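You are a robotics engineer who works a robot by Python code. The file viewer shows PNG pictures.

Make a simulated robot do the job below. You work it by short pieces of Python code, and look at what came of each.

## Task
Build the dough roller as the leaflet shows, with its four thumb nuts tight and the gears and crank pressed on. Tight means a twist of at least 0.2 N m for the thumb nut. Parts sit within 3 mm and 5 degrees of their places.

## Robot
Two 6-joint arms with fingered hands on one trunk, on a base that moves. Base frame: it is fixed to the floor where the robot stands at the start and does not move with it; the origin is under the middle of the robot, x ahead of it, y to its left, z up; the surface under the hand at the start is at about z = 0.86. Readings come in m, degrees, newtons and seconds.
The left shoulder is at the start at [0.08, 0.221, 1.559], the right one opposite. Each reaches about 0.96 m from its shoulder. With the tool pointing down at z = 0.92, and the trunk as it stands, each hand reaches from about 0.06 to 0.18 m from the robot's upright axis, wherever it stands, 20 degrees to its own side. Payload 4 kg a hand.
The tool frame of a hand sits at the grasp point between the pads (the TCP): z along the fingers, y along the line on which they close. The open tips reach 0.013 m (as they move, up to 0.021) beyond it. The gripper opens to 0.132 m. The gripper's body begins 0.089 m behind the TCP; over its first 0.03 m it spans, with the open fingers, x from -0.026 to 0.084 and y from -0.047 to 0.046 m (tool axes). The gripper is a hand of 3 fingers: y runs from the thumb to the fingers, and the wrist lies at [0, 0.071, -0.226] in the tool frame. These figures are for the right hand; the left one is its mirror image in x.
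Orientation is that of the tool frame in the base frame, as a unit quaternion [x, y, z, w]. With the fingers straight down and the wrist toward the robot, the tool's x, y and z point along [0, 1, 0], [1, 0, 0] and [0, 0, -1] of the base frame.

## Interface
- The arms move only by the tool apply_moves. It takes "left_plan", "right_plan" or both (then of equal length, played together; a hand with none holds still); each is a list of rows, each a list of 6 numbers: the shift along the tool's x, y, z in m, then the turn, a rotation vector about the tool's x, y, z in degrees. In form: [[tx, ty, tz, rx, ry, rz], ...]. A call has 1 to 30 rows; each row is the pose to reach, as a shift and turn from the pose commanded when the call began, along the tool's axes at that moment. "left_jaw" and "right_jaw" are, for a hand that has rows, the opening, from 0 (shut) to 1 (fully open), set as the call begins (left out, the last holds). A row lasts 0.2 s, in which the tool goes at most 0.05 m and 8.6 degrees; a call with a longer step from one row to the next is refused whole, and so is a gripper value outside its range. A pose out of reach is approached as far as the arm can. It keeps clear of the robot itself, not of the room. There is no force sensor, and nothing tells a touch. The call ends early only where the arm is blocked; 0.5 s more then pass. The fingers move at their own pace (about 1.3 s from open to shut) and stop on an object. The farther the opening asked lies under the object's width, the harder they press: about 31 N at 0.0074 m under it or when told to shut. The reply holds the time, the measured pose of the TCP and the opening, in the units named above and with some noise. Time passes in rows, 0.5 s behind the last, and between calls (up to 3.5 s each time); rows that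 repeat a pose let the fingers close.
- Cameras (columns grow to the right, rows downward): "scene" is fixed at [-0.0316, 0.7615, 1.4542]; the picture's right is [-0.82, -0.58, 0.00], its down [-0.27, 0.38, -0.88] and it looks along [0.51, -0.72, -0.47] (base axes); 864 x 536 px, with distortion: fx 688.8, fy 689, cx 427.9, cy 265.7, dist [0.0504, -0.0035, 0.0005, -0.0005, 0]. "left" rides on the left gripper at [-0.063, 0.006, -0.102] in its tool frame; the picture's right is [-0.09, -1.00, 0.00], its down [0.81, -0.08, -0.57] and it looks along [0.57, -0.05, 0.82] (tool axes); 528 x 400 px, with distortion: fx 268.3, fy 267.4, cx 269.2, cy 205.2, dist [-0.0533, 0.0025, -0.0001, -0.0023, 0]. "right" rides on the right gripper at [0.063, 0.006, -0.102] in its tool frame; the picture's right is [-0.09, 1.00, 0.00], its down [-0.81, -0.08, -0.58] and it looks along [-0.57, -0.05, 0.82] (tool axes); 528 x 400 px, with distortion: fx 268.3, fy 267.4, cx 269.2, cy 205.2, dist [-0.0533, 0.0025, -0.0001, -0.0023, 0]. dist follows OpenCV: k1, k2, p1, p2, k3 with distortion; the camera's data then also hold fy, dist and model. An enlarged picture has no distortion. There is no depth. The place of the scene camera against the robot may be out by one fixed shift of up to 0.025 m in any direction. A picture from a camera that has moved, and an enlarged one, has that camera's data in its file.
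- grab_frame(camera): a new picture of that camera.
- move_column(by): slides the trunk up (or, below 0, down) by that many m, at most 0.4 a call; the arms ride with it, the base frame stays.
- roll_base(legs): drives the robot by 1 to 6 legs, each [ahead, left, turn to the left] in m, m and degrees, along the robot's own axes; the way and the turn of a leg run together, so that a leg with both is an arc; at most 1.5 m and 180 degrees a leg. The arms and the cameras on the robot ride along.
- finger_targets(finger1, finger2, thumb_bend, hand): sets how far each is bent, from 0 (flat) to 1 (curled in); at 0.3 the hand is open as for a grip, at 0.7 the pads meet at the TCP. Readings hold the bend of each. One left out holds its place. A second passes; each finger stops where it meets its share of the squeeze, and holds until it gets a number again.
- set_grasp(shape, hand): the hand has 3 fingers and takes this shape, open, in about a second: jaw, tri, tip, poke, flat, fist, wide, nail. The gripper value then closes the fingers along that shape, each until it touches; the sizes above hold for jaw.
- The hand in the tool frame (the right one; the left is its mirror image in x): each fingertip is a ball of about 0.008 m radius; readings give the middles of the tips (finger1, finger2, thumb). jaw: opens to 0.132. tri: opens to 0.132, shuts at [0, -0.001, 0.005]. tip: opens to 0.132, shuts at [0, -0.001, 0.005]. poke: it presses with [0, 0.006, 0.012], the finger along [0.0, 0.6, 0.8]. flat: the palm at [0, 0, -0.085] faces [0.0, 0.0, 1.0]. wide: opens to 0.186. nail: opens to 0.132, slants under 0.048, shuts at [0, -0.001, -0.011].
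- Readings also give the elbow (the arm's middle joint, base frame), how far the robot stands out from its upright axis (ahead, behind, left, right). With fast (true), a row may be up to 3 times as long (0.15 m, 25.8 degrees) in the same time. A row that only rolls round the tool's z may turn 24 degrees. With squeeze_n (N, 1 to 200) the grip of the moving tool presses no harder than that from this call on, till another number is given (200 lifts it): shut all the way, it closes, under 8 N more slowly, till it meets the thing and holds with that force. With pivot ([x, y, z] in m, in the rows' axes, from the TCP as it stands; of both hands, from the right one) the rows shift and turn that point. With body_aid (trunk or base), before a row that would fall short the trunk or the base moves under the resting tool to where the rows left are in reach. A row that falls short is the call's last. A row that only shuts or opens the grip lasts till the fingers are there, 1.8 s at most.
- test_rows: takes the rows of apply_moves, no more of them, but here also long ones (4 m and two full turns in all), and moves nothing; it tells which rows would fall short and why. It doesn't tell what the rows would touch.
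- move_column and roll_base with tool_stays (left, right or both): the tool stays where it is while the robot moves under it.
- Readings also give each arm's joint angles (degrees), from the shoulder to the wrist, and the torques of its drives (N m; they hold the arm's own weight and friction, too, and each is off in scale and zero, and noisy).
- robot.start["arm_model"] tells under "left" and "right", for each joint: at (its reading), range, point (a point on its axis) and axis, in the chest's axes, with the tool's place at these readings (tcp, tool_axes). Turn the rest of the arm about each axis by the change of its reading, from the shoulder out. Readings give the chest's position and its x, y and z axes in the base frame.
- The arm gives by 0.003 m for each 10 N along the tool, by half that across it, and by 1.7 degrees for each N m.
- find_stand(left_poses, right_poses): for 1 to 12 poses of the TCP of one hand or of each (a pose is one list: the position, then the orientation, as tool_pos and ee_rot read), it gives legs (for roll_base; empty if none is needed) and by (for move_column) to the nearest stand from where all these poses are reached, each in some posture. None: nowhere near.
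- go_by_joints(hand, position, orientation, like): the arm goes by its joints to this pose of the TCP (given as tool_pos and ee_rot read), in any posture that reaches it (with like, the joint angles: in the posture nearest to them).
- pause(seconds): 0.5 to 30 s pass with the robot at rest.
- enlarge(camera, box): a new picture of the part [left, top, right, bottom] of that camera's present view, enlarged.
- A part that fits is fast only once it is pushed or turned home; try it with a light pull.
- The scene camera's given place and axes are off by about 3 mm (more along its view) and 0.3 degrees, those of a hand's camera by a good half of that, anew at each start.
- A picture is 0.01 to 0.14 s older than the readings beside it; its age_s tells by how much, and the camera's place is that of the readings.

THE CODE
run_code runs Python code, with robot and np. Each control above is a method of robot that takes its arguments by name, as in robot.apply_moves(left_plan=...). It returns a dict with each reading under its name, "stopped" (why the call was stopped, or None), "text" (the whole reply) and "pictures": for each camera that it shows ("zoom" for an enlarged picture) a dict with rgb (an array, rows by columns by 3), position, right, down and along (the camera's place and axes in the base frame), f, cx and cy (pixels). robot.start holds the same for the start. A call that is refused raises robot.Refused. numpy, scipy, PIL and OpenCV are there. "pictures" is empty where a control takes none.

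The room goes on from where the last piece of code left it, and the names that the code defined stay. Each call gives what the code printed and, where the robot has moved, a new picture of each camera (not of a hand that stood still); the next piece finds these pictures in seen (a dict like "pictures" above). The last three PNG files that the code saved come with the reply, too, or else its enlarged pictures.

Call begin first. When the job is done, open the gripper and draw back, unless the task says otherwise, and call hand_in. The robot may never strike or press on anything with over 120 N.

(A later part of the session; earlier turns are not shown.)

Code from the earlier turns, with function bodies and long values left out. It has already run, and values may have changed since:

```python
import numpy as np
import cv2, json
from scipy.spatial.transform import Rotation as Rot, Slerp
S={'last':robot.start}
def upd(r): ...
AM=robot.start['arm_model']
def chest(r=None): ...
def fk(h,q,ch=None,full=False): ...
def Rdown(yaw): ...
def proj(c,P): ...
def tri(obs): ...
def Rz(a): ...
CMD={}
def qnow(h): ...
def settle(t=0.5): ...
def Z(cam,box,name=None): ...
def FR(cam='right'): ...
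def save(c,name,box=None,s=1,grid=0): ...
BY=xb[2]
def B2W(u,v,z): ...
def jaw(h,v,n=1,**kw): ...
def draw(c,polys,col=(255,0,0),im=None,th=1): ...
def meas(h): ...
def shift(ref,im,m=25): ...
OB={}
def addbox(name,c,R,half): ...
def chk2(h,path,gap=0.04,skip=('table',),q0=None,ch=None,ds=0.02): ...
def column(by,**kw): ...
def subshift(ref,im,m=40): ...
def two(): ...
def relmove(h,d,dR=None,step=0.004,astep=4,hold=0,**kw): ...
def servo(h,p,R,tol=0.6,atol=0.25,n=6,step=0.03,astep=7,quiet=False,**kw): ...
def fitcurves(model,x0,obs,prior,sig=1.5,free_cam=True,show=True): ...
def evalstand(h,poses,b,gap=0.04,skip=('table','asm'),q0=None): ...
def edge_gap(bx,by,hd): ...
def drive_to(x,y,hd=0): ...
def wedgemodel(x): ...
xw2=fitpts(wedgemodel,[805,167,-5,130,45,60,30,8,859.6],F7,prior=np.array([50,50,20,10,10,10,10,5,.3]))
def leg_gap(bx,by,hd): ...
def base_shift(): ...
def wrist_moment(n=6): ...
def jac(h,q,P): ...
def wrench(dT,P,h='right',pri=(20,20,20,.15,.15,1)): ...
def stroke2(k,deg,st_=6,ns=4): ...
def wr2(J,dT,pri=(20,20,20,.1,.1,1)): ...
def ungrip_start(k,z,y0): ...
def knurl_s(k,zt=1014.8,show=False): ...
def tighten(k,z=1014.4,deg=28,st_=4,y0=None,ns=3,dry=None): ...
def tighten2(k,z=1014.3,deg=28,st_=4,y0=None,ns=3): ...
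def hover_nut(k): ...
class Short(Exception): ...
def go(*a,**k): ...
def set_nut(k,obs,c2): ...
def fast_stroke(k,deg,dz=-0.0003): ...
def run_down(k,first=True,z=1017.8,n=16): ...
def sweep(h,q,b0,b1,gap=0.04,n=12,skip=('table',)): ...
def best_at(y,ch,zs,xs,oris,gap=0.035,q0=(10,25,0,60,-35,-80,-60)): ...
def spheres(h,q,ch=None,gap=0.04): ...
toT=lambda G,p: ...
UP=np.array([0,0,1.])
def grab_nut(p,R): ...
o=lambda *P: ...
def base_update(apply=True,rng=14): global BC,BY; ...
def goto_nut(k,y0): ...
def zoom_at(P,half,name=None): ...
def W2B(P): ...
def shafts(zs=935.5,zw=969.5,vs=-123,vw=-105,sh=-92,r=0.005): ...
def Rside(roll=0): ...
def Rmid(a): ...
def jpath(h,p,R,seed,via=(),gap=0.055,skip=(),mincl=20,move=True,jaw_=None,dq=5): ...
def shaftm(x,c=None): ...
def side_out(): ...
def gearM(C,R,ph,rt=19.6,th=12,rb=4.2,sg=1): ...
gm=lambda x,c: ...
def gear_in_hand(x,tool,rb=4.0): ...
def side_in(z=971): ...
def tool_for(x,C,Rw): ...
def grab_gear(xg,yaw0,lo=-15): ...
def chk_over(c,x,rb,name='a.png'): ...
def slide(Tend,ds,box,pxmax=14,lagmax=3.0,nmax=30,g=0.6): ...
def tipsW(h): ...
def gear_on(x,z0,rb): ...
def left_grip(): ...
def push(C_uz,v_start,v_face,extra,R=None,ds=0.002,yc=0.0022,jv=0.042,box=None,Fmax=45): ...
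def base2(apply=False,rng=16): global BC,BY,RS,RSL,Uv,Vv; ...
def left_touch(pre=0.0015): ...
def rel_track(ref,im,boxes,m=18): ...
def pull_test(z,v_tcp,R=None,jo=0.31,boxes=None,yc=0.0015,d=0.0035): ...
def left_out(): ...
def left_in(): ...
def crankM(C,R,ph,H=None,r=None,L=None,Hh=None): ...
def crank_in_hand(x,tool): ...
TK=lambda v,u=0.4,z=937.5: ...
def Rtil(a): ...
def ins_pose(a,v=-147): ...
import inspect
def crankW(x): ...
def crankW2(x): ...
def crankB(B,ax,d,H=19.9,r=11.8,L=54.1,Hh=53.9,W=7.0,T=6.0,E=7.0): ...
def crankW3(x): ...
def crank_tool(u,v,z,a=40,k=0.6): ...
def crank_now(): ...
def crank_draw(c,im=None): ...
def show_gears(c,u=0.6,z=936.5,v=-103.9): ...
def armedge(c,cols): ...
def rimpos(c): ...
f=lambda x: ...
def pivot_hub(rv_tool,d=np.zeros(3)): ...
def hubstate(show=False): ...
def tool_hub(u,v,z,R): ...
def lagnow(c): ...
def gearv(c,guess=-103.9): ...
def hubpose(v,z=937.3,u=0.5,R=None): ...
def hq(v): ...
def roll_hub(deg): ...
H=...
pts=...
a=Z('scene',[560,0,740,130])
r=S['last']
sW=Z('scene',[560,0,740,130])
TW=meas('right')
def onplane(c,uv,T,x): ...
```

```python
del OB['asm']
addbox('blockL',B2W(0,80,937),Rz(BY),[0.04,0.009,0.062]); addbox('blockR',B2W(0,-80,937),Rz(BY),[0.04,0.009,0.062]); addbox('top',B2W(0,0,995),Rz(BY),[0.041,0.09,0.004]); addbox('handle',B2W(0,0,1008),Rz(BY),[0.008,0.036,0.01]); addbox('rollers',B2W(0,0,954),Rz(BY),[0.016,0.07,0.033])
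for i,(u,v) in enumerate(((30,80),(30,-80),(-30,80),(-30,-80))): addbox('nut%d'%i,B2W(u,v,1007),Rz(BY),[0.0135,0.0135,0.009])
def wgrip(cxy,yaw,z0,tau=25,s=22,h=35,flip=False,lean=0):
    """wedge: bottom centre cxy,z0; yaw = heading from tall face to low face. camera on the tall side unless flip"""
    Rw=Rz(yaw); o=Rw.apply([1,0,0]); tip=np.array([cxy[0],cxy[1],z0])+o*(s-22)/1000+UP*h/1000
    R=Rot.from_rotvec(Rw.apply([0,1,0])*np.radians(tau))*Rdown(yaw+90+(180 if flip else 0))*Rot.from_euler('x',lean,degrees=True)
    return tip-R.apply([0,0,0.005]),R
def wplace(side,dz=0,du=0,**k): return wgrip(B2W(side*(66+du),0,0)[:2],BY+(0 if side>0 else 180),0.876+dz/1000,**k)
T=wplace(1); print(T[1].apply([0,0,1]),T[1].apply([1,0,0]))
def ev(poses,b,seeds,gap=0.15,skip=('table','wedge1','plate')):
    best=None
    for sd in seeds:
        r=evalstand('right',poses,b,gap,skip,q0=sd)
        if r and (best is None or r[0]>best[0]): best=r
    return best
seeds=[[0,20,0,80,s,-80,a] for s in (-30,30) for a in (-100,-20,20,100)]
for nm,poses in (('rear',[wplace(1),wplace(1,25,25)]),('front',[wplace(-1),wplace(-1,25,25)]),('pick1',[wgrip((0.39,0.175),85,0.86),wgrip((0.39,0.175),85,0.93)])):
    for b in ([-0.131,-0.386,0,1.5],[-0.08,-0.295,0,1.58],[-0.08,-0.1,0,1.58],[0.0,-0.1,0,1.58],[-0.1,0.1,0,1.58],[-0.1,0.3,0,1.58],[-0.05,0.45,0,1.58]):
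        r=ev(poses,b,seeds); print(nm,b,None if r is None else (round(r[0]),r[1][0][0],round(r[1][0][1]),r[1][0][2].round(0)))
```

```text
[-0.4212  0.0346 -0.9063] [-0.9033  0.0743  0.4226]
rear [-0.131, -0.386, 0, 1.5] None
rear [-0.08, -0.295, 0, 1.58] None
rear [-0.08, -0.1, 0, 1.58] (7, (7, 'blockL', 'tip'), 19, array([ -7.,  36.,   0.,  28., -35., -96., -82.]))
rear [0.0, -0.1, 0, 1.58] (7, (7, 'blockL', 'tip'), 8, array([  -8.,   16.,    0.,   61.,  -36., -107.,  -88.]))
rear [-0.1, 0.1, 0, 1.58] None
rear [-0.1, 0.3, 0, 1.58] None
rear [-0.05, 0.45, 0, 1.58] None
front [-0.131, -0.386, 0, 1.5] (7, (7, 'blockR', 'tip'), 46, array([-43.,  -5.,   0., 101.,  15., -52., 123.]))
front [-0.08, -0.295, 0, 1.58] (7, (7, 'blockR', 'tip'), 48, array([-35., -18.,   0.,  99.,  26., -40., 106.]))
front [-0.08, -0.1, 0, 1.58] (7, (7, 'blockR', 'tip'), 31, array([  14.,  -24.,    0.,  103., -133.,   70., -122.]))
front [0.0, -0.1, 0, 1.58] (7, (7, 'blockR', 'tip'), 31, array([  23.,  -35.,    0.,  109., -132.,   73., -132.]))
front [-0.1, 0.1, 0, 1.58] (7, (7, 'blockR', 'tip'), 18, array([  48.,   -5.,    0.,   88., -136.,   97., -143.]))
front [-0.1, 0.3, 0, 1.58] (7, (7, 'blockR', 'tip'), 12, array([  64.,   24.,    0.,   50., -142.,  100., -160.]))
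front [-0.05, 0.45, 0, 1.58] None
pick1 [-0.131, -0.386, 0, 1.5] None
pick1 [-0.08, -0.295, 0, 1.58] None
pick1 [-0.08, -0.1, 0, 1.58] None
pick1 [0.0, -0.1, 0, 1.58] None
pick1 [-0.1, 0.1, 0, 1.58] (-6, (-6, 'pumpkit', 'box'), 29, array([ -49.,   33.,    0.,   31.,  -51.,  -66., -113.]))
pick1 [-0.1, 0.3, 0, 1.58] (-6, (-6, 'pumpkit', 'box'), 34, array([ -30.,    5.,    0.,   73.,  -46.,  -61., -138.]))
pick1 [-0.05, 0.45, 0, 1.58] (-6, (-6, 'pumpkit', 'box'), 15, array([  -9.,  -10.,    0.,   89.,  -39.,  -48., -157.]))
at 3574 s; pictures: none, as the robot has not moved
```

```python
sp=[[30,10,0,80,30,-70,150]]
for tau in (15,20):
  for b in ([-0.05,0.55,0,1.58],[-0.05,0.7,0,1.58],[0.0,0.6,0,1.58],[0.0,0.75,0,1.58],[0.05,0.8,0,1.58],[-0.1,0.6,0,1.58]):
    r=ev([wgrip((0.39,0.175),85,0.86,tau),wgrip((0.39,0.175),85,0.93,tau)],b,sp); print(tau,b,round(edge_gap(*b[:3]),2),round(leg_gap(*b[:3]),2),None if r is None else (round(r[0]),r[1][0][0],round(r[1][0][1]),r[1][0][2].round(0)))
for tau in (15,18,20):
  for nm,sd,bs,seed in (('front',-1,([-0.08,-0.295,0,1.58],[-0.08,-0.15,0,1.58],[-0.08,0.0,0,1.58]),[-10,-10,0,100,25,-50,100]),('rear',1,([-0.08,-0.1,0,1.58],[-0.05,-0.2,0,1.58],[-0.05,-0.3,0,1.58]),[-7,30,0,35,-35,-96,-82])):
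    for b in bs:
      r=ev([wplace(sd,tau=tau),wplace(sd,25,25,tau=tau)],b,[seed],skip=('table','plate','blockL','blockR')); print(nm,tau,b,None if r is None else (round(r[0]),r[1][0][0],round(r[1][0][1]),r[1][0][2].round(0)))
```

```text
15 [-0.05, 0.55, 0, 1.58] 0.38 0.31 (8, (8, 'pumpkit', 'box'), 7, array([ 17., -10.,   0.,  91.,  -5., -40., 165.]))
15 [-0.05, 0.7, 0, 1.58] 0.4 0.18 (8, (8, 'pumpkit', 'box'), 40, array([ 39.,   2.,   0.,  80.,  17., -42., 132.]))
15 [0.0, 0.6, 0, 1.58] 0.34 0.25 (8, (8, 'pumpkit', 'box'), 27, array([ 30., -13.,   0.,  95.,   8., -40., 145.]))
15 [0.0, 0.75, 0, 1.58] 0.35 0.11 (8, (8, 'pumpkit', 'box'), 55, array([ 50.,   1.,   0.,  80.,  26., -46., 117.]))
15 [0.05, 0.8, 0, 1.58] 0.3 0.04 (8, (8, 'pumpkit', 'box'), 47, array([ 60.,   3.,   0.,  78.,  32., -50., 105.]))
15 [-0.1, 0.6, 0, 1.58] 0.44 0.29 (8, (8, 'pumpkit', 'box'), 15, array([ 22.,   0.,   0.,  81.,  -0., -39., 157.]))
20 [-0.05, 0.55, 0, 1.58] 0.38 0.31 (-1, (-1, 'pumpkit', 'box'), 0, array([ 14., -10.,   0.,  91., -15., -39., 172.]))
20 [-0.05, 0.7, 0, 1.58] 0.4 0.18 (-1, (-1, 'pumpkit', 'box'), 37, array([ 37.,   0.,   0.,  80.,  11., -38., 135.]))
20 [0.0, 0.6, 0, 1.58] 0.34 0.25 (-1, (-1, 'pumpkit', 'box'), 20, array([ 26., -14.,   0.,  95.,  -1., -36., 152.]))
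20 [0.0, 0.75, 0, 1.58] 0.35 0.11 (-1, (-1, 'pumpkit', 'box'), 54, array([ 48.,  -0.,   0.,  81.,  22., -41., 118.]))
20 [0.05, 0.8, 0, 1.58] 0.3 0.04 (-1, (-1, 'pumpkit', 'box'), 49, array([ 58.,   1.,   0.,  79.,  30., -45., 104.]))
20 [-0.1, 0.6, 0, 1.58] 0.44 0.29 (-1, (-1, 'pumpkit', 'box'), 9, array([ 19.,  -0.,   0.,  81.,  -9., -37., 163.]))
front 15 [-0.08, -0.295, 0, 1.58] (7, (7, 'handle', 'cam'), 49, array([-30., -14.,   0.,  98.,  31., -53., 107.]))
front 15 [-0.08, -0.15, 0, 1.58] (7, (7, 'handle', 'cam'), 44, array([  1., -20.,   0., 103.,  42., -71.,  78.]))
front 15 [-0.08, 0.0, 0, 1.58] (7, (7, 'handle', 'cam'), 22, array([ 33., -13.,   0.,  97.,  41., -93.,  55.]))
rear 15 [-0.08, -0.1, 0, 1.58] (7, (7, 'handle', 'cam'), 17, array([ -7.,  24.,   0.,  52., -36., -98., -82.]))
rear 15 [-0.05, -0.2, 0, 1.58] (7, (7, 'handle', 'cam'), 10, array([ -19.,   22.,    0.,   54.,  -32., -105.,  -72.]))
rear 15 [-0.05, -0.3, 0, 1.58] (7, (7, 'handle', 'cam'), 11, array([ -29.,   33.,    0.,   37.,  -26., -104.,  -60.]))
front 18 [-0.08, -0.295, 0, 1.58] (13, (13, 'handle', 'cam'), 48, array([-31., -16.,   0.,  99.,  30., -49., 107.]))
front 18 [-0.08, -0.15, 0, 1.58] (13, (13, 'handle', 'cam'), 44, array([  1., -21.,   0., 103.,  42., -68.,  75.]))
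front 18 [-0.08, 0.0, 0, 1.58] (13, (13, 'handle', 'cam'), 24, array([ 34., -15.,   0.,  98.,  42., -91.,  52.]))
rear 18 [-0.08, -0.1, 0, 1.58] (13, (13, 'handle', 'cam'), 17, array([ -7.,  27.,   0.,  47., -36., -98., -82.]))
rear 18 [-0.05, -0.2, 0, 1.58] (13, (13, 'handle', 'cam'), 10, array([ -19.,   25.,    0.,   50.,  -31., -105.,  -73.]))
rear 18 [-0.05, -0.3, 0, 1.58] (13, (13, 'handle', 'cam'), 13, array([ -29.,   37.,    0.,   29.,  -25., -102.,  -61.]))
front 20 [-0.08, -0.295, 0, 1.58] (18, (18, 'handle', 'cam'), 48, array([-32., -16.,   0.,  99.,  29., -47., 106.]))
front 20 [-0.08, -0.15, 0, 1.58] (18, (18, 'handle', 'cam'), 44, array([  1., -22.,   0., 103.,  43., -66.,  73.]))
front 20 [-0.08, 0.0, 0, 1.58] (18, (18, 'handle', 'cam'), 25, array([ 34., -15.,   0.,  98.,  43., -90.,  50.]))
rear 20 [-0.08, -0.1, 0, 1.58] (18, (18, 'handle', 'cam'), 17, array([ -7.,  29.,   0.,  43., -36., -98., -82.]))
rear 20 [-0.05, -0.2, 0, 1.58] (18, (18, 'handle', 'cam'), 10, array([ -18.,   27.,    0.,   46.,  -31., -105.,  -74.]))
rear 20 [-0.05, -0.3, 0, 1.58] (18, (18, 'handle', 'cam'), 16, array([-28.,  42.,   0.,  18., -24., -98., -60.]))
at 3574 s; pictures: none, as the robot has not moved
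```

```python
column(0.083)
q=qnow('right'); print(sweep('right',q,[-0.131,-0.386,0.2],[-0.1,0.15,0],gap=0.13))
print(drive_to(-0.1,0.15,0)); print(S['last']['robot x, y, heading'],chest()[0],meas('right')[0],qnow('right'))
```

```text
column None [] [-0.1229, -0.3843, 1.5788] [-0.833, 0.007]
(186, 'nut0', 'tip')
edge 0.399 leg 0.651
None [] [-0.0986, 0.1492, 0.4] [0.579, 0.29, 0.517, 0.318] [-0.0958, 0.1527, 1.5777]
{'stopped': None, 'text': 'time_s: 3579.8\nleft_tool_pos: [0.4532, 0.59, 2.024]\nleft_ee_rot: [0.552, 0.048, 0.809, 0.195]\nleft_finger_gap: 0.0076\nleft_shape: jaw\nleft_bend: [0.67, 0.68, 0.68]\nleft_fingertips: [[-0.012, 0.0114, 0.0048], [0.0128, 0.012, 0.0053], [-0.0004, -0.0125, 0.0043]]\nleft_joint angles: [35.8, 90.9, 0.0, 107.1, 7.2, -101.6, -59.4]\nleft_joint torques: [0.88, 19.15, 2.05, 1.05, -0.3, 0.68, 0.28]\nleft_elbow: [0.2786, 0.596, 1.6233]\nright_tool_pos: [0.4008, 0.1399, 1.2111]\nright_ee_rot: [-0.487, 0.874, 0.001, -0.001]\nright_finger_gap: 0.1276\nright_shape: wide\nright_bend: [0.31, 0.31, 0.32]\nright_fingertips: [[0.0116, 0.0723, 0.0056], [-0.0119, 0.0718, 0.0053], [0.0002, -0.0738, 0.0044]]\nright_joint angles: [-33.9, 18.2, 0.0, 114.4, -38.6, -109.1, -134.3]\nright_joint torques: [0.65, 13.02, -1.48, 5.78, -0.54, 0.35, -0.21]\nright_elbow: [0.1074, 0.0195, 1.2335]\ntrunk travel left (down, up): [-0.831, 0.009]\nrobot x, y, heading: [-0.0986, 0.1492, 0.4]\nstands out: [0.579, 0.29, 0.517, 0.318]\nchest position: [-0.0958, 0.1527, 1.5777]\nchest axes: [[0.9999, 0.0113, -0.0028], [-0.0113, 0.9999, -0.0012], [0.0028, 0.0012, 1.0]]', 'time_s': 3579.8, 'left_tool_pos': [0.4532, 0.59, 2.024], 'left_ee_rot': [0.552, 0.048, 0.809, 0.195], 'left_finger_gap': 0.0076, 'left_shape': 'jaw', 'left_bend': [0.67, 0.68, 0.68], 'left_fingertips': [[-0.012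, 0.0114, 0.0048], [0.0128, 0.012, 0.0053], [-0.0004, -0.0125, 0.0043]], 'left_joint angles': [35.8, 90.9, 0.0, 107.1, 7.2, -101.6, -59.4], 'left_joint torques': [0.88, 19.15, 2.05, 1.05, -0.3, 0.68, 0.28], 'left_elbow': [0.2786, 0.596, 1.6233], 'right_tool_pos': [0.4008, 0.1399, 1.2111], 'right_ee_rot': [-0.487, 0.874, 0.001, -0.001], 'right_finger_gap': 0.1276, 'right_shape': 'wide', 'right_bend': [0.31, 0.31, 0.32], 'right_fingertips': [[0.0116, 0.0723, 0.0056], [-0.0119, 0.0718, 0.0053], [0.0002, -0.0738, 0.0044]], 'right_joint angles': [-33.9, 18.2, 0.0, 114.4, -38.6, -109.1, -134.3], 'right_joint torques': [0.65, 13.02, -1.48, 5.78, -0.54, 0.35, -0.21], 'right_elbow': [0.1074, 0.0195, 1.2335], 'trunk travel left (down, up)': [-0.831, 0.009], 'robot x, y, heading': [-0.0986, 0.1492, 0.4], 'stands out': [0.579, 0.29, 0.517, 0.318], 'chest position': [-0.0958, 0.1527, 1.5777], 'chest axes': [[0.9999, 0.0113, -0.0028], [-0.0113, 0.9999, -0.0012], [0.0028, 0.0012, 1.0]], 'pictures': {}}
[-0.0986, 0.1492, 0.4] [-0.0958  0.1527  1.5777] [0.4013 0.1406 1.2108] [ -33.9   18.2    0.   114.4  -38.6 -109.1 -134.3]
at 3580 s; pictures: scene, right, left
```

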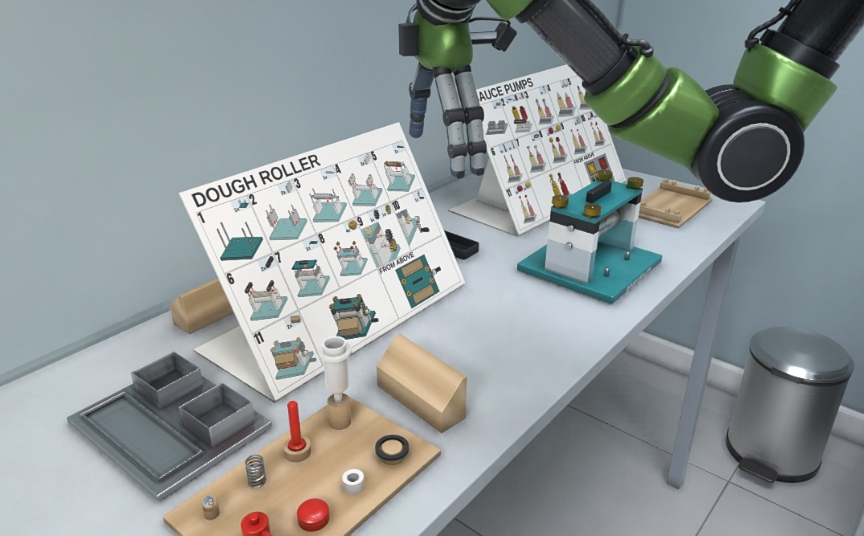

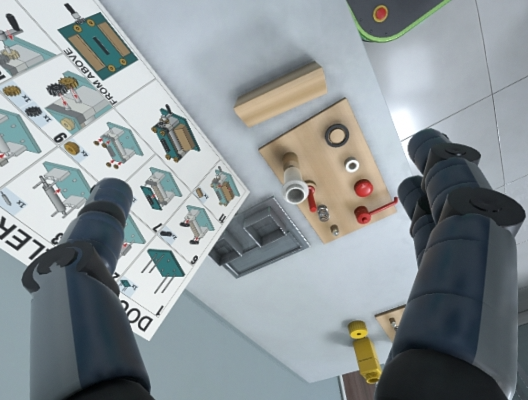

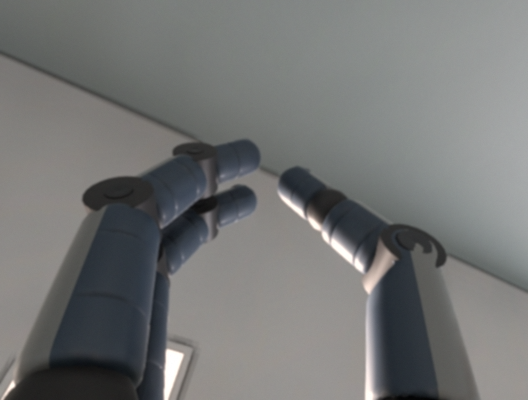

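```python
cA=Z('right',[220,50,380,215]); sA=Z('scene',[300,315,490,440]); save(cA['rgb'],'a.png'); save(sA['rgb'],'b.png')
```

```text
at 3580 s; pictures: a.png, b.png
```

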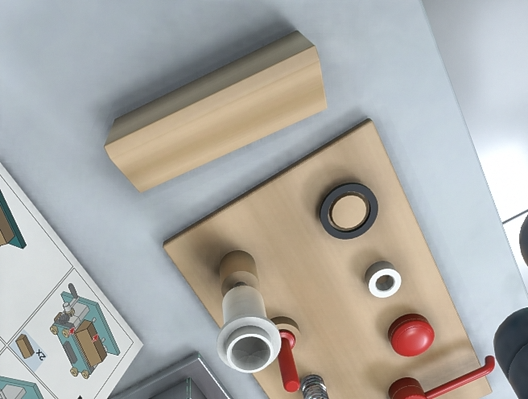

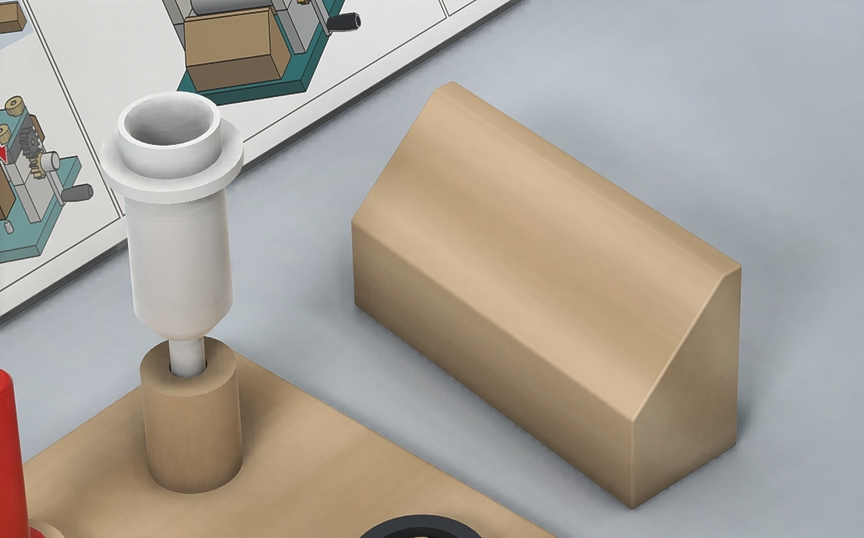

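```python
def wm(x): return {k:[v[None]] for k,v in wedgemodel(x).items()}
def wedge_edges(M):
    g=lambda k:M[k][0][0] if isinstance(M[k],list) else M[k]
    return [np.array([g(k+e) for k in 'abcdea']) for e in 'PN']+[np.array([g(k+'P'),g(k+'N')]) for k in 'abcde']
obs=[(sA,k,uv) for k,uv in dict(aP=(736,444),bP=(741,266),cP=(723,272),dP=(634,421),eP=(632,509),bN=(454,81),cN=(437,88),dN=(352,218),eN=(355,304)).items()]
obs+=[(cA,k,uv) for k,uv in dict(aP=(298,30),aN=(116,119),bP=(316,45),bN=(104,146),dP=(327,108),dN=(141,192)).items()]
xw1=fitcurves(lambda x,c:wm(x),[390,175,85,130,44,68,34,7,859.7],obs,[20,20,10,3,2,2,2,2,0.5])
save(draw(cA,wedge_edges(wm(xw1))),'a.png'); save(draw(sA,wedge_edges(wm(xw1))),'b.png')
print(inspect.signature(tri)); tt=tri([(cA,(250,352)),(sA,(169,119))]) if True else None; print(tt)
```

```text
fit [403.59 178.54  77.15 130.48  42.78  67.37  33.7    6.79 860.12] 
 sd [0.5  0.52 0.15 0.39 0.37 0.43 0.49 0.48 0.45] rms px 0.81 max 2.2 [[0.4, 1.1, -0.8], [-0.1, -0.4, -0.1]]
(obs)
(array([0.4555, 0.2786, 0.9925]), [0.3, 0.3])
at 3580 s; pictures: a.png, b.png
```

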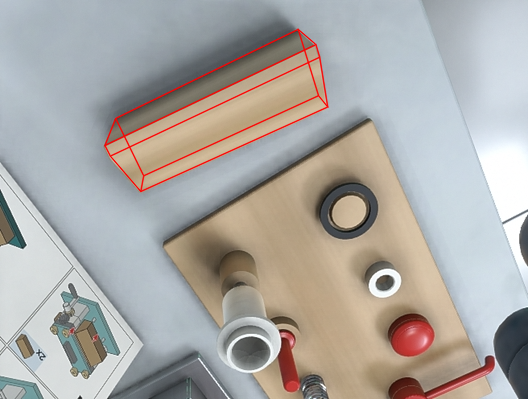

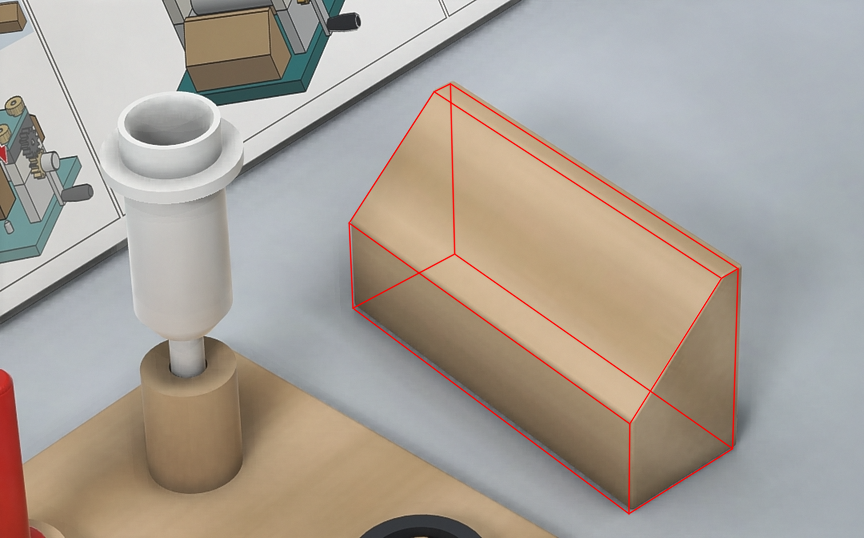

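```python
addbox('pumpkit',[0.4555,0.2786,0.93],Rz(-5),[0.017,0.017,0.063]); addbox('pumpred',[0.45,0.335,0.90],Rz(-5),[0.02,0.02,0.05]); addbox('wedge1',[0.4036,0.1785,0.894],Rz(77.15),[0.022,0.065,0.034])
TUBE=Z('scene',[300,325,380,435]); 
G1=wgrip(xw1[:2]/1000,xw1[2],0.8597,tau=18,s=21.5,h=35); print(G1[0],G1[1].apply([0,0,1]))
up=lambda T,dz:(T[0]+UP*dz,T[1])
pa=[up(G1,0.2),up(G1,0.11),up(G1,0.06),G1]
e,cl,q=chk2('right',pa,gap=0.16,skip=('table','wedge1'))
```

```text
[0.4038 0.1796 0.8995] [-0.0687 -0.3013 -0.9511]
   [0.404 0.18  1.099] q [ -41.   19.    0.   90.  -42.  -94. -141.] err 0.0 margin 8 clear (137, 'pumpkit', 'tip')
   [0.404 0.18  1.009] q [ -41.   18.    0.   77.  -42.  -83. -131.] err 0.0 margin 23 clear (86, 'pumpkit', 'fing')
   [0.404 0.18  0.959] q [ -41.   19.    0.   67.  -43.  -77. -125.] err 0.0 margin 34 clear (55, 'pumpkit', 'palm')
   [0.404 0.18  0.899] q [ -41.   22.    0.   51.  -45.  -68. -116.] err 0.0 margin 41 clear (10, 'pumpkit', 'box')
at 3580 s; pictures: 10881_zoom.png
```

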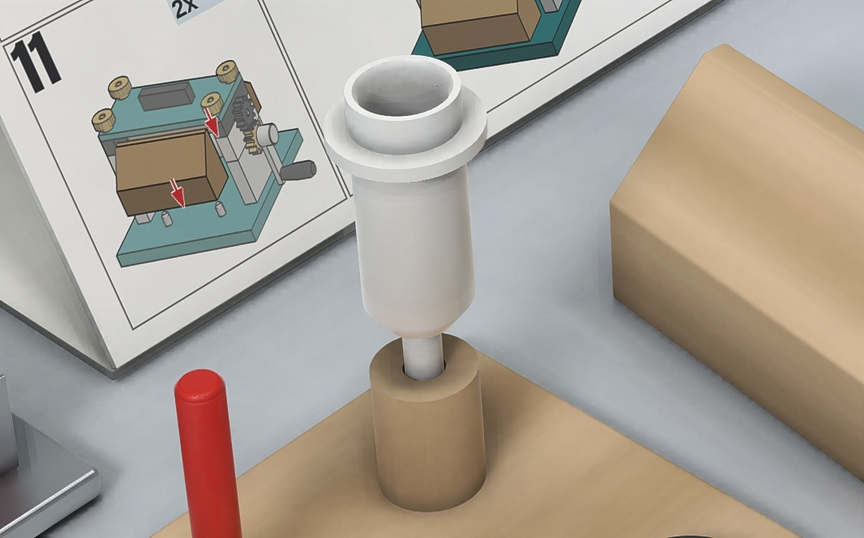

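```python
CMD['right']=meas('right'); go('right',[(np.array([0.404,0.17,1.10]),Rot.from_rotvec((G1[1]*meas('right')[1].inv()).as_rotvec()*0.6)*meas('right')[1]),pa[1]],jaw=0.86,step=0.03,quiet=True)
servo('right',*up(G1,0.035),n=2,step=0.015)
print(S['last']['right_fingertips'])
s=Z('scene',[270,230,510,440]); 
def hand_draw(c,h='right',gap=0.16):
    im=c['rgb'].copy(); off=meas(h)[0]-fk(h,qnow(h))[0]
    for P,r,nm in spheres(h,qnow(h),None,gap):
        if nm in ('box','palm','cam','tip'): d=(P+off-c['position'])@c['along']; uv=proj(c,P+off)[0]; cv2.circle(im,tuple(int(v) for v in uv),int(r*c['f']/d),(255,0,0),1)
    return im
save(hand_draw(s),'a.png')
```

```text
right at [0.4026 0.1813 0.9354] off [-1.2  1.7  0.9] 0.14 n 2 gap 0.1591 q [-41.6, 19.1, 0.0, 62.9, -43.5, -74.1, -121.9]
[[0.0121, 0.0872, -0.0027], [-0.0112, 0.0885, -0.0033], [-0.0003, -0.0887, -0.0049]]
at 3584 s; pictures: scene, right, a.png
```

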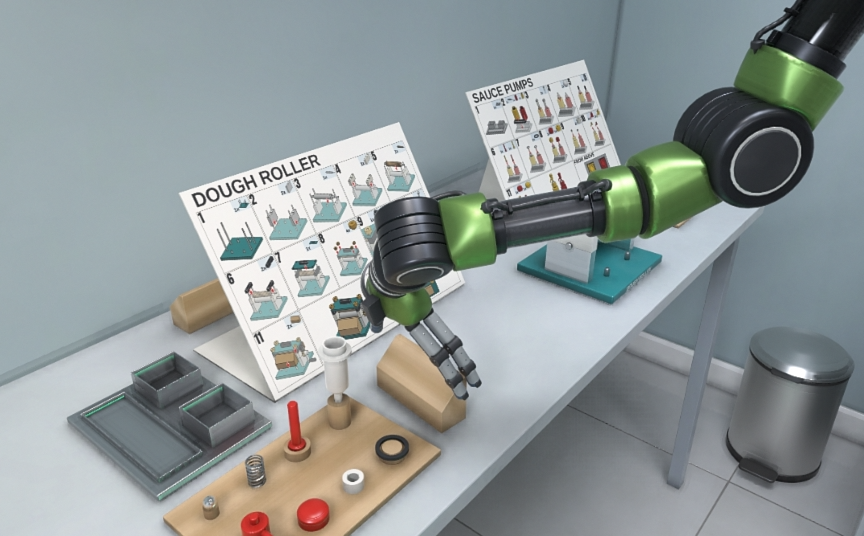

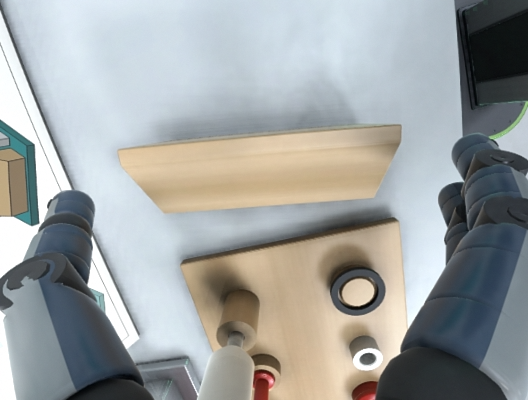

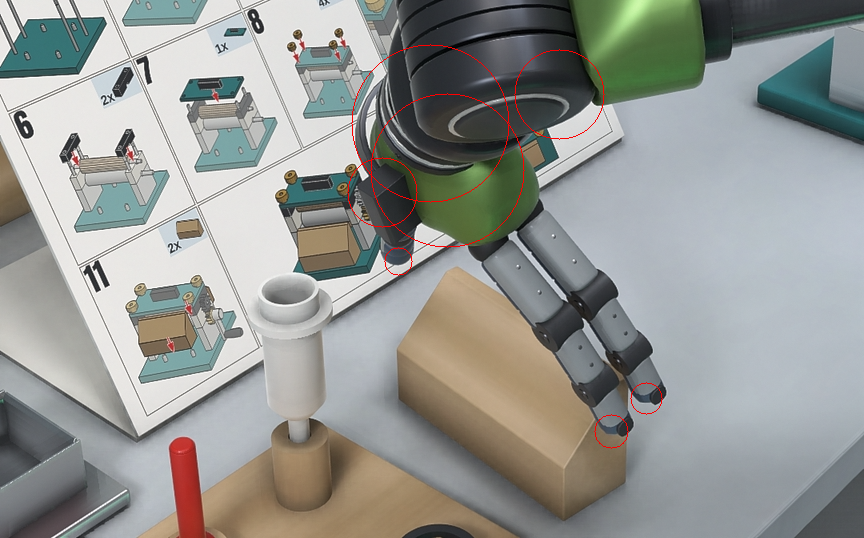

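```python
WD=[130.3,43.2,67.5,33.8,6.9]
def wmp(x): return wm([x[0],x[1],x[2]]+WD+[859.7])
c=FR('right')
obs=[(c,k,uv) for k,uv in dict(bN=(118,151),bP=(401,125),dP=(375,197),dN=(167,212)).items()]
x3=fitcurves(lambda x,c:wmp(x),xw1[:3],obs,[5,5,3])
G1=wgrip(x3[:2]/1000,x3[2],0.8597,tau=18,s=21.5,h=35)
servo('right',*up(G1,0.015),n=1,step=0.008); servo('right',*G1,n=3,step=0.005)
s=Z('scene',[300,325,380,435]); print(shift(TUBE['rgb'][40:340,320:500],s['rgb'][40:340,320:500]))
c=FR('right'); save(draw(c,wedge_edges(wmp(x3))),'a.png')
```

```text
fit [403.58 179.05  77.36] 
 sd [0.6  0.59 0.33] rms px 1.06 max 1.8 [[0.0, -0.0, 0.2]]
right at [0.4057 0.1789 0.9132] off [ 1.9 -1.1 -1.2] 0.36 n 1 gap 0.1591 q [-41.2, 20.4, 0.0, 57.2, -44.5, -70.7, -119.0]
right at [0.404  0.1804 0.8996] off [0.2 0.4 0.1] 0.45 n 3 gap 0.1591 q [-41.5, 21.3, 0.0, 53.3, -45.4, -68.5, -116.3]
(0, 0, 0.98)
at 3588 s; pictures: scene, right, a.png
```

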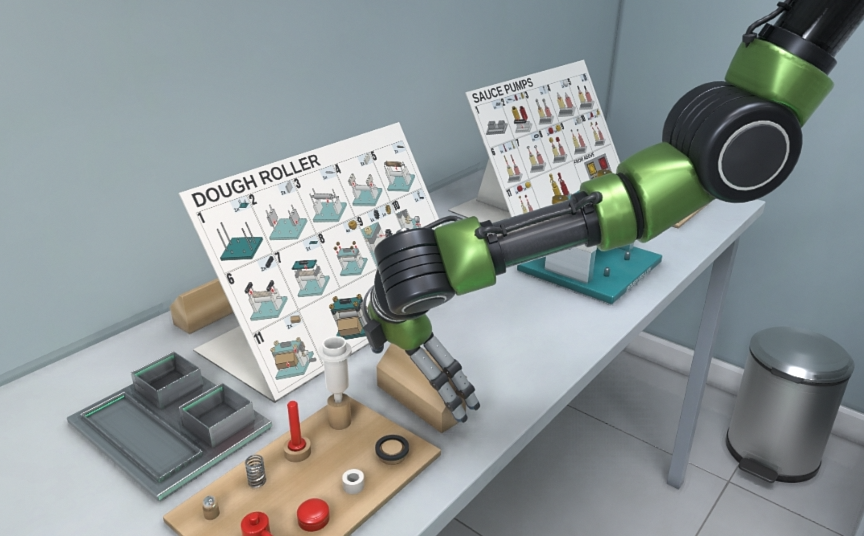

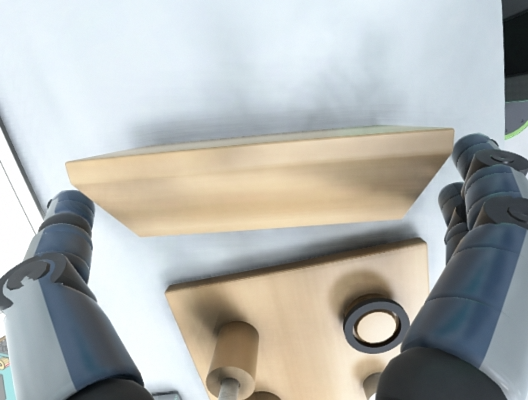

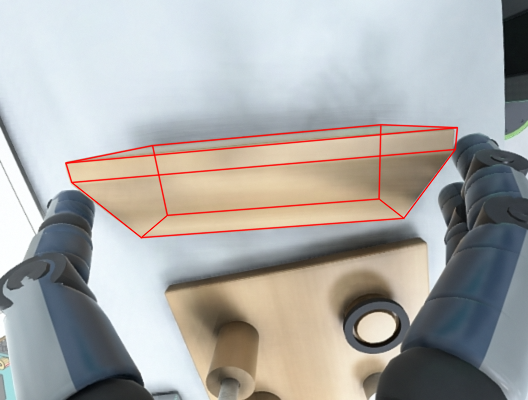

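```python
jaw('right',0.75,n=2,squeeze_n=20); jaw('right',0.5,n=4,squeeze_n=20); settle(); print(S['last']['right_finger_gap'],S['last']['right_fingertips'],S['last']['right_bend'])
c0=FR('right')
for i in range(2): relmove('right',UP*0.008)
settle(); c1=FR('right'); print(S['last']['right_finger_gap'],S['last']['right_fingertips'],shift(c0['rgb'][120:200,200:440],c1['rgb'][120:200,200:440]))
save(np.hstack([c0['rgb'],c1['rgb']]),'a.png'); s=Z('scene',[360,310,500,440],'b.png')
```

```text
0.1337 [[0.0121, 0.0781, 0.0031], [-0.012, 0.0758, 0.0039], [-0.0002, -0.0769, 0.0039]] [0.27, 0.29, 0.26]
0.1285 [[0.0125, 0.0739, 0.0042], [-0.0126, 0.0728, 0.0052], [-0.0002, -0.073, 0.0035]] (-1, -11, 0.93)
at 3595 s; pictures: scene, right, a.png, b.png
```

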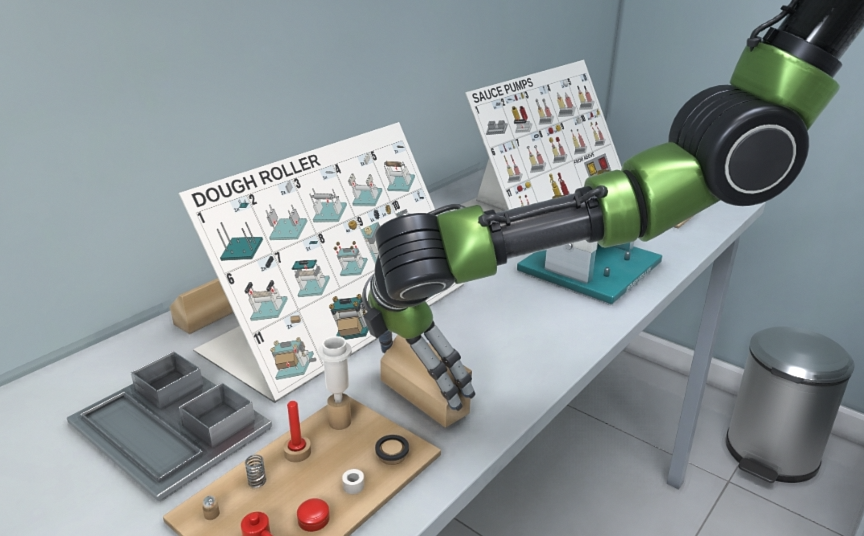

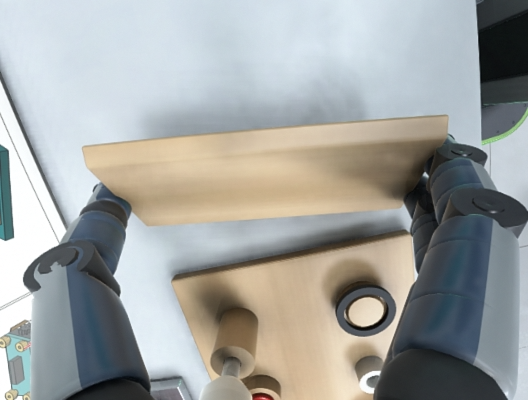

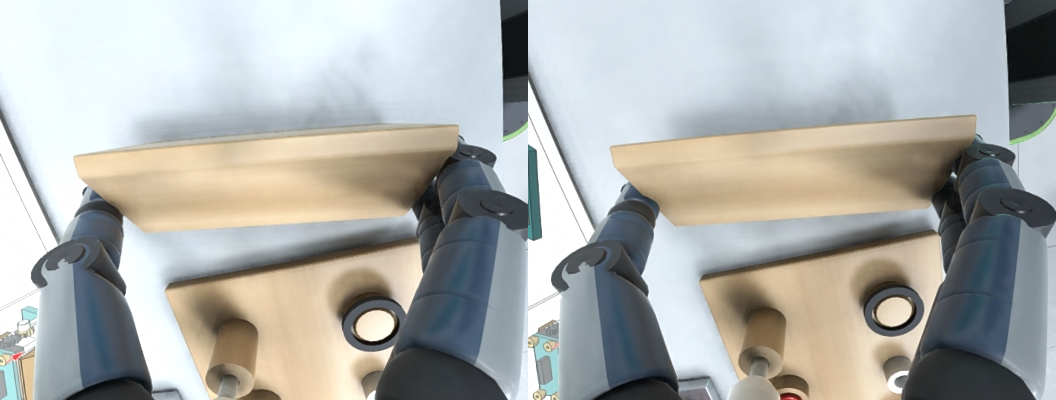

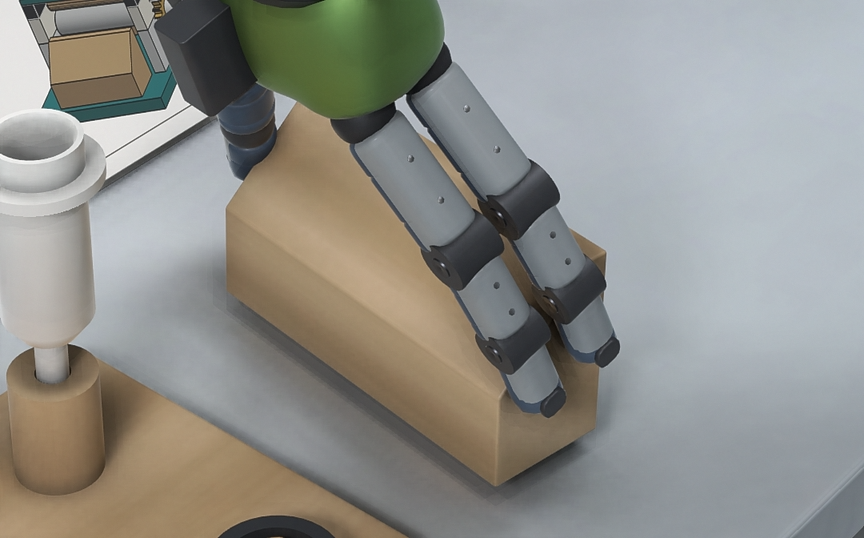

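```python
def wedgeT(C,R):
    M=wedgemodel([0,0,0]+WD+[0]); return {k:[(C+R.apply(v))[None]] for k,v in M.items()}
def wedge6(x): return wedgeT(np.array(x[:3])/1000,Rot.from_euler('ZYX',x[3:6],degrees=True))
s1=Z('scene',[360,310,500,440]); c1=FR('right')
obs=[(c1,k,uv) for k,uv in dict(bN=(83,146),bP=(448,115),dN=(147,226)).items()]+[(s1,k,uv) for k,uv in dict(eP=(497,487),aP=(597,428),eN=(227,292),dN=(227,206),bP=(606,251),dP=(500,393)).items()]
x6=fitcurves(lambda x,c:wedge6(x),[403.6,179,868,77,0,0],obs,[10,10,10,5,8,5])
def inhand(x6):
    p,R=meas('right'); Rw=Rot.from_euler('ZYX',x6[3:6],degrees=True); C=x6[:3]/1000
    tips=[Rw.inv().apply(p+R.apply(t)-C)*1000+[21.6,0,0] for t in S['last']['right_fingertips']]
    print('tips (s,y,h)',np.round(tips,1).tolist(),'depth',[round((67.5-(t[0]-6.9)*0.928-t[2])*0.733,1) for t in tips])
    return R.inv().apply(C-p),R.inv()*Rw
WH=inhand(x6)
upd(robot.pause(seconds=3)); c2=FR('right'); print(S['last']['right_finger_gap'],subshift(c1['rgb'][95:200,60:470],c2['rgb'][95:200,60:470],10))
save(draw(s1,wedge_edges(wedge6(x6))),'a.png'); save(draw(c2,wedge_edges(wedge6(x6))),'b.png')
```

```text
fit [400.21 175.98 868.1   77.15  -2.15   0.28] 
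 sd [0.51 0.67 0.61 0.2  0.45 0.25] rms px 1.31 max 3.5 [[-0.3, -0.5, 0.4], [1.0, 1.7, -1.2]]
tips (s,y,h) [[14.2, 71.8, 46.6], [37.5, 70.7, 37.0], [26.3, -75.1, 42.7]] depth [np.float64(10.4), np.float64(1.5), np.float64(5.0)]
0.1284 (array([-0.1406, -0.0645], dtype=float32), 0.9926435351371765)
at 3598 s; pictures: scene, a.png, b.png
```

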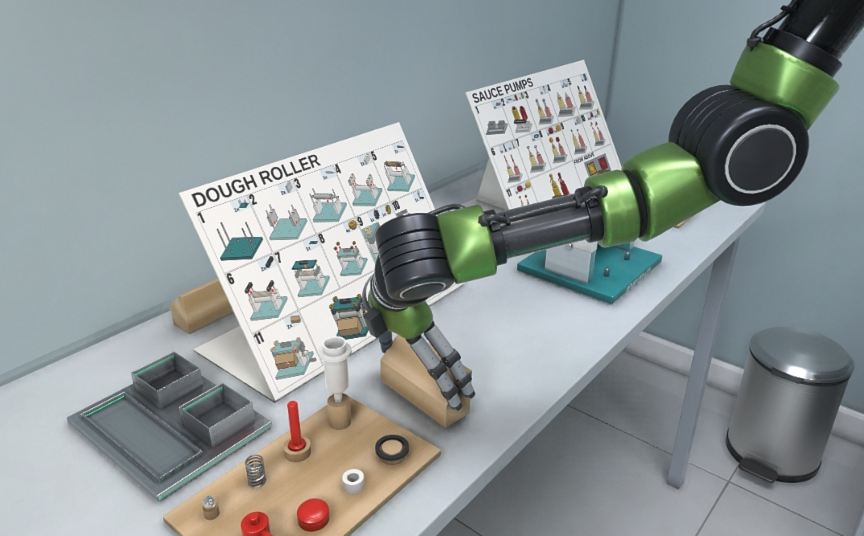

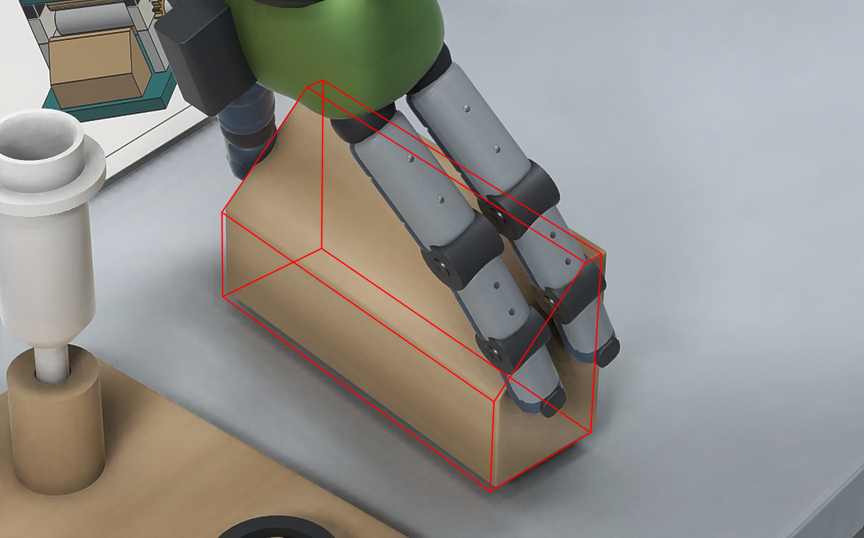

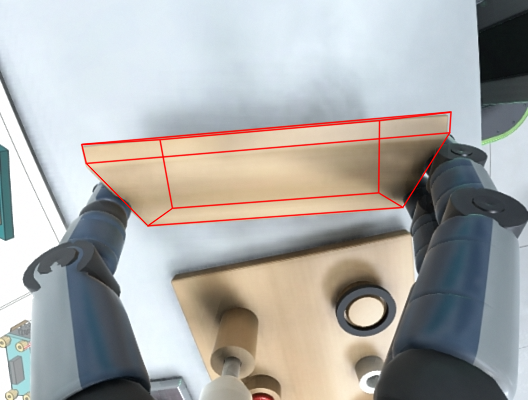

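```python
for tau in (28,34,40):
    for b in ([-0.08,-0.1,0,1.58],[-0.03,-0.1,0,1.58],[0.0,-0.05,0,1.58],[0.02,0.0,0,1.58],[0.05,0.05,0,1.58],[0.0,-0.1,0,1.5]):
      r=ev([wplace(1,tau=tau,s=24,h=42),wplace(1,25,25,tau=tau,s=24,h=42)],b,[[-7,30,0,35,-35,-96,-82]],skip=('table','plate','blockL','blockR')); print(tau,b,None if r is None else (round(r[0]),r[1][0][0],[round(x[1]) for x in r[1]],r[1][0][2].round(0)))
```

```text
28 [-0.08, -0.1, 0, 1.58] None
28 [-0.03, -0.1, 0, 1.58] (24, (33, 'top', 'cam'), [9, 8], array([  -7.,   25.,    0.,   49.,  -35., -106.,  -88.]))
28 [0.0, -0.05, 0, 1.58] (23, (33, 'top', 'cam'), [10, 8], array([  -1.,   18.,    0.,   59.,  -39., -105.,  -95.]))
28 [0.02, 0.0, 0, 1.58] (30, (33, 'top', 'cam'), [12, 10], array([   5.,   14.,    0.,   64.,  -41., -103., -101.]))
28 [0.05, 0.05, 0, 1.58] (33, (33, 'top', 'cam'), [16, 13], array([  12.,   10.,    0.,   70.,  -44.,  -99., -107.]))
28 [0.0, -0.1, 0, 1.5] None
34 [-0.08, -0.1, 0, 1.58] None
34 [-0.03, -0.1, 0, 1.58] (30, (36, 'rollers', 'tip'), [11, 10], array([  -6.,   32.,    0.,   34.,  -34., -104.,  -88.]))
34 [0.0, -0.05, 0, 1.58] (22, (36, 'rollers', 'tip'), [9, 7], array([  -1.,   23.,    0.,   49.,  -38., -106.,  -96.]))
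34 [0.02, 0.0, 0, 1.58] (27, (36, 'rollers', 'tip'), [11, 9], array([   5.,   19.,    0.,   55.,  -42., -104., -102.]))
34 [0.05, 0.05, 0, 1.58] (35, (36, 'rollers', 'tip'), [14, 12], array([  11.,   15.,    0.,   62.,  -45., -101., -108.]))
34 [0.0, -0.1, 0, 1.5] None
40 [-0.08, -0.1, 0, 1.58] None
40 [-0.03, -0.1, 0, 1.58] None
40 [0.0, -0.05, 0, 1.58] (28, (37, 'rollers', 'tip'), [11, 9], array([  -1.,   30.,    0.,   34.,  -38., -104.,  -95.]))
40 [0.02, 0.0, 0, 1.58] (28, (37, 'rollers', 'tip'), [11, 9], array([   5.,   25.,    0.,   43.,  -42., -104., -102.]))
40 [0.05, 0.05, 0, 1.58] (32, (37, 'rollers', 'tip'), [13, 11], array([  11.,   20.,    0.,   52.,  -45., -102., -109.]))
40 [0.0, -0.1, 0, 1.5] None
at 3598 s; pictures: none, as the robot has not moved
```

```python
def wedge_now():
    p,R=meas('right'); return p+R.apply(WH[0]),R*WH[1]
def wtool(C,Rw):
    R=Rw*WH[1].inv(); return np.array(C)-R.apply(WH[0]),R
def wslip(ref,box=(slice(95,200),slice(60,470))):
    c=FR('right'); return subshift(ref['rgb'][box],c['rgb'][box],10)[0].round(1),S['last']['right_finger_gap']
CMD['right']=meas('right')
go('right',[wtool([0.400,0.165,0.875],Rz(77.15)),wtool([0.39,0.10,0.875],Rz(77.15))],step=0.015,quiet=True); print(wslip(c2))
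go('right',[wtool([0.385,0.04,0.872],Rz(77.15))],step=0.015,quiet=True); servo('right',*wtool([0.385,0.04,0.866],Rz(77.15)),n=2,step=0.004); print(wslip(c2))
for i in range(4):
    relmove('right',-UP*0.002); sl=wslip(c2); print(wedge_now()[0],sl)
    if wedge_now()[0][2]<0.8592: break
jaw('right',0.86,n=4); settle(); print(S['last']['right_finger_gap'])
cR=FR('right'); sR=Z('scene',[410,260,570,380],'a.png')
```

```text
(array([ 0.1, -0. ], dtype=float32), 0.1284)
right at [0.3881 0.0453 0.9121] off [-0.3  0.2 -0. ] 0.3 n 2 gap 0.129 q [-29.5, 5.3, 0.0, 77.0, -43.1, -67.5, -132.6]
(array([0.1, 0.1], dtype=float32), 0.129)
[0.3837 0.0402 0.8634] (array([0.1, 0.1], dtype=float32), 0.129)
[0.3844 0.0391 0.8618] (array([0. , 0.1], dtype=float32), 0.129)
[0.3847 0.0402 0.8604] (array([ 0., -0.], dtype=float32), 0.129)
[0.3849 0.0403 0.8601] (array([ 0.1, -0.1], dtype=float32), 0.129)
0.1586
at 3607 s; pictures: scene, right, a.png
```

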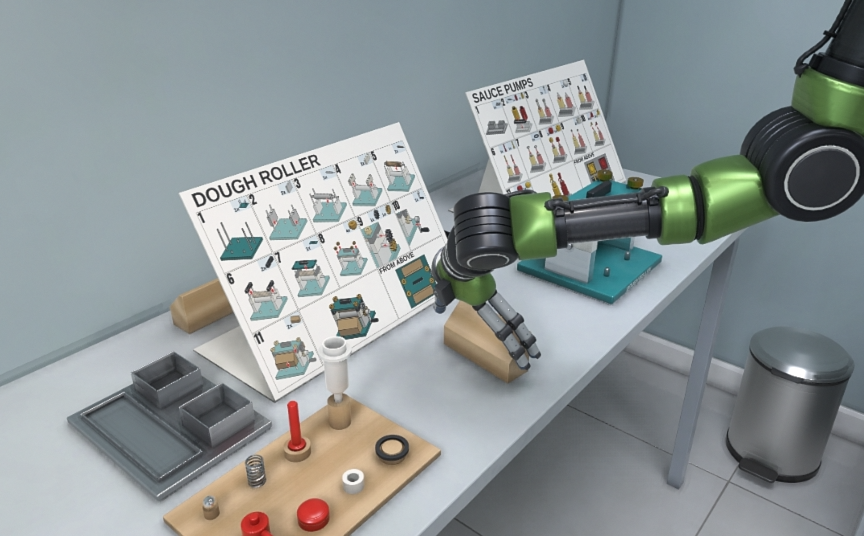

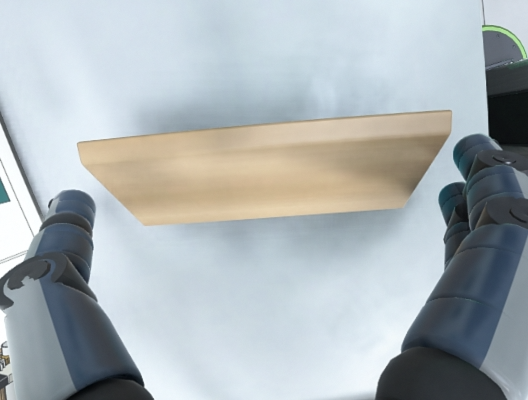

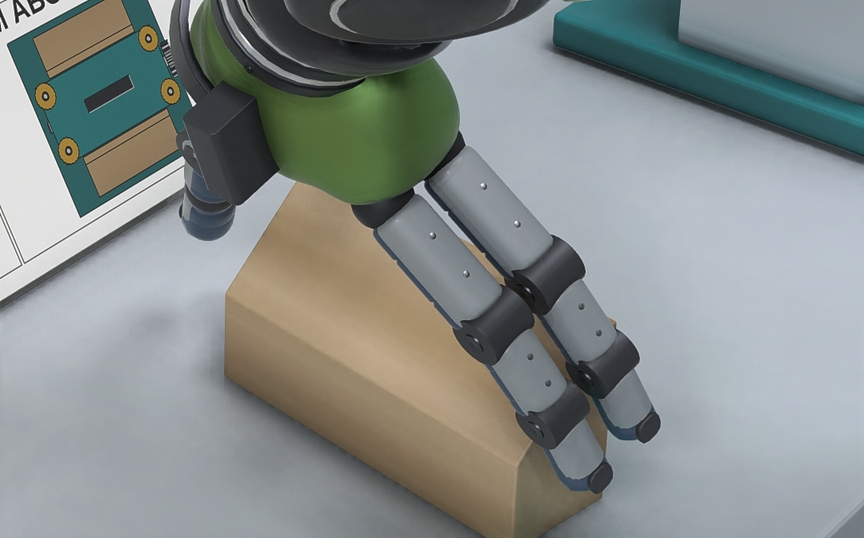

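```python
obs=[(cR,k,uv) for k,uv in dict(bN=(78,142),bP=(451,110),dP=(404,207),dN=(145,225)).items()]
x3=fitcurves(lambda x,c:wmp(x),[385,40,77],obs,[5,5,3])
G2=wgrip(x3[:2]/1000,x3[2],0.8597,tau=34,s=23.5,h=41.5)
addbox('wedge1',[x3[0]/1000,x3[1]/1000,0.894],Rz(x3[2]),[0.022,0.065,0.034])
e,cl,q=chk2('right',[G2],gap=0.16,skip=('table','wedge1')); assert e<0.5 and cl>20
CMD['right']=meas('right'); go('right',[G2],step=0.01,astep=4,quiet=True); servo('right',*G2,n=3,step=0.004)
c=FR('right'); save(draw(c,wedge_edges(wmp(x3))),'a.png')
```

```text
fit [385.12  40.6   77.09] 
 sd [0.55 0.54 0.25] rms px 1.24 max 2.5 [[-0.0, -0.0, 0.9]]
   [0.386 0.045 0.905] q [ -34.   13.    0.   61.  -53.  -73. -129.] err 0.0 margin 41 clear (62, 'leaf1', 'fing')
right at [0.3862 0.0448 0.9056] off [ 0.1 -0.   0.2] 0.58 n 3 gap 0.1586 q [-34.1, 12.6, 0.0, 62.2, -52.6, -74.0, -129.2]
at 3609 s; pictures: scene, right, a.png
```

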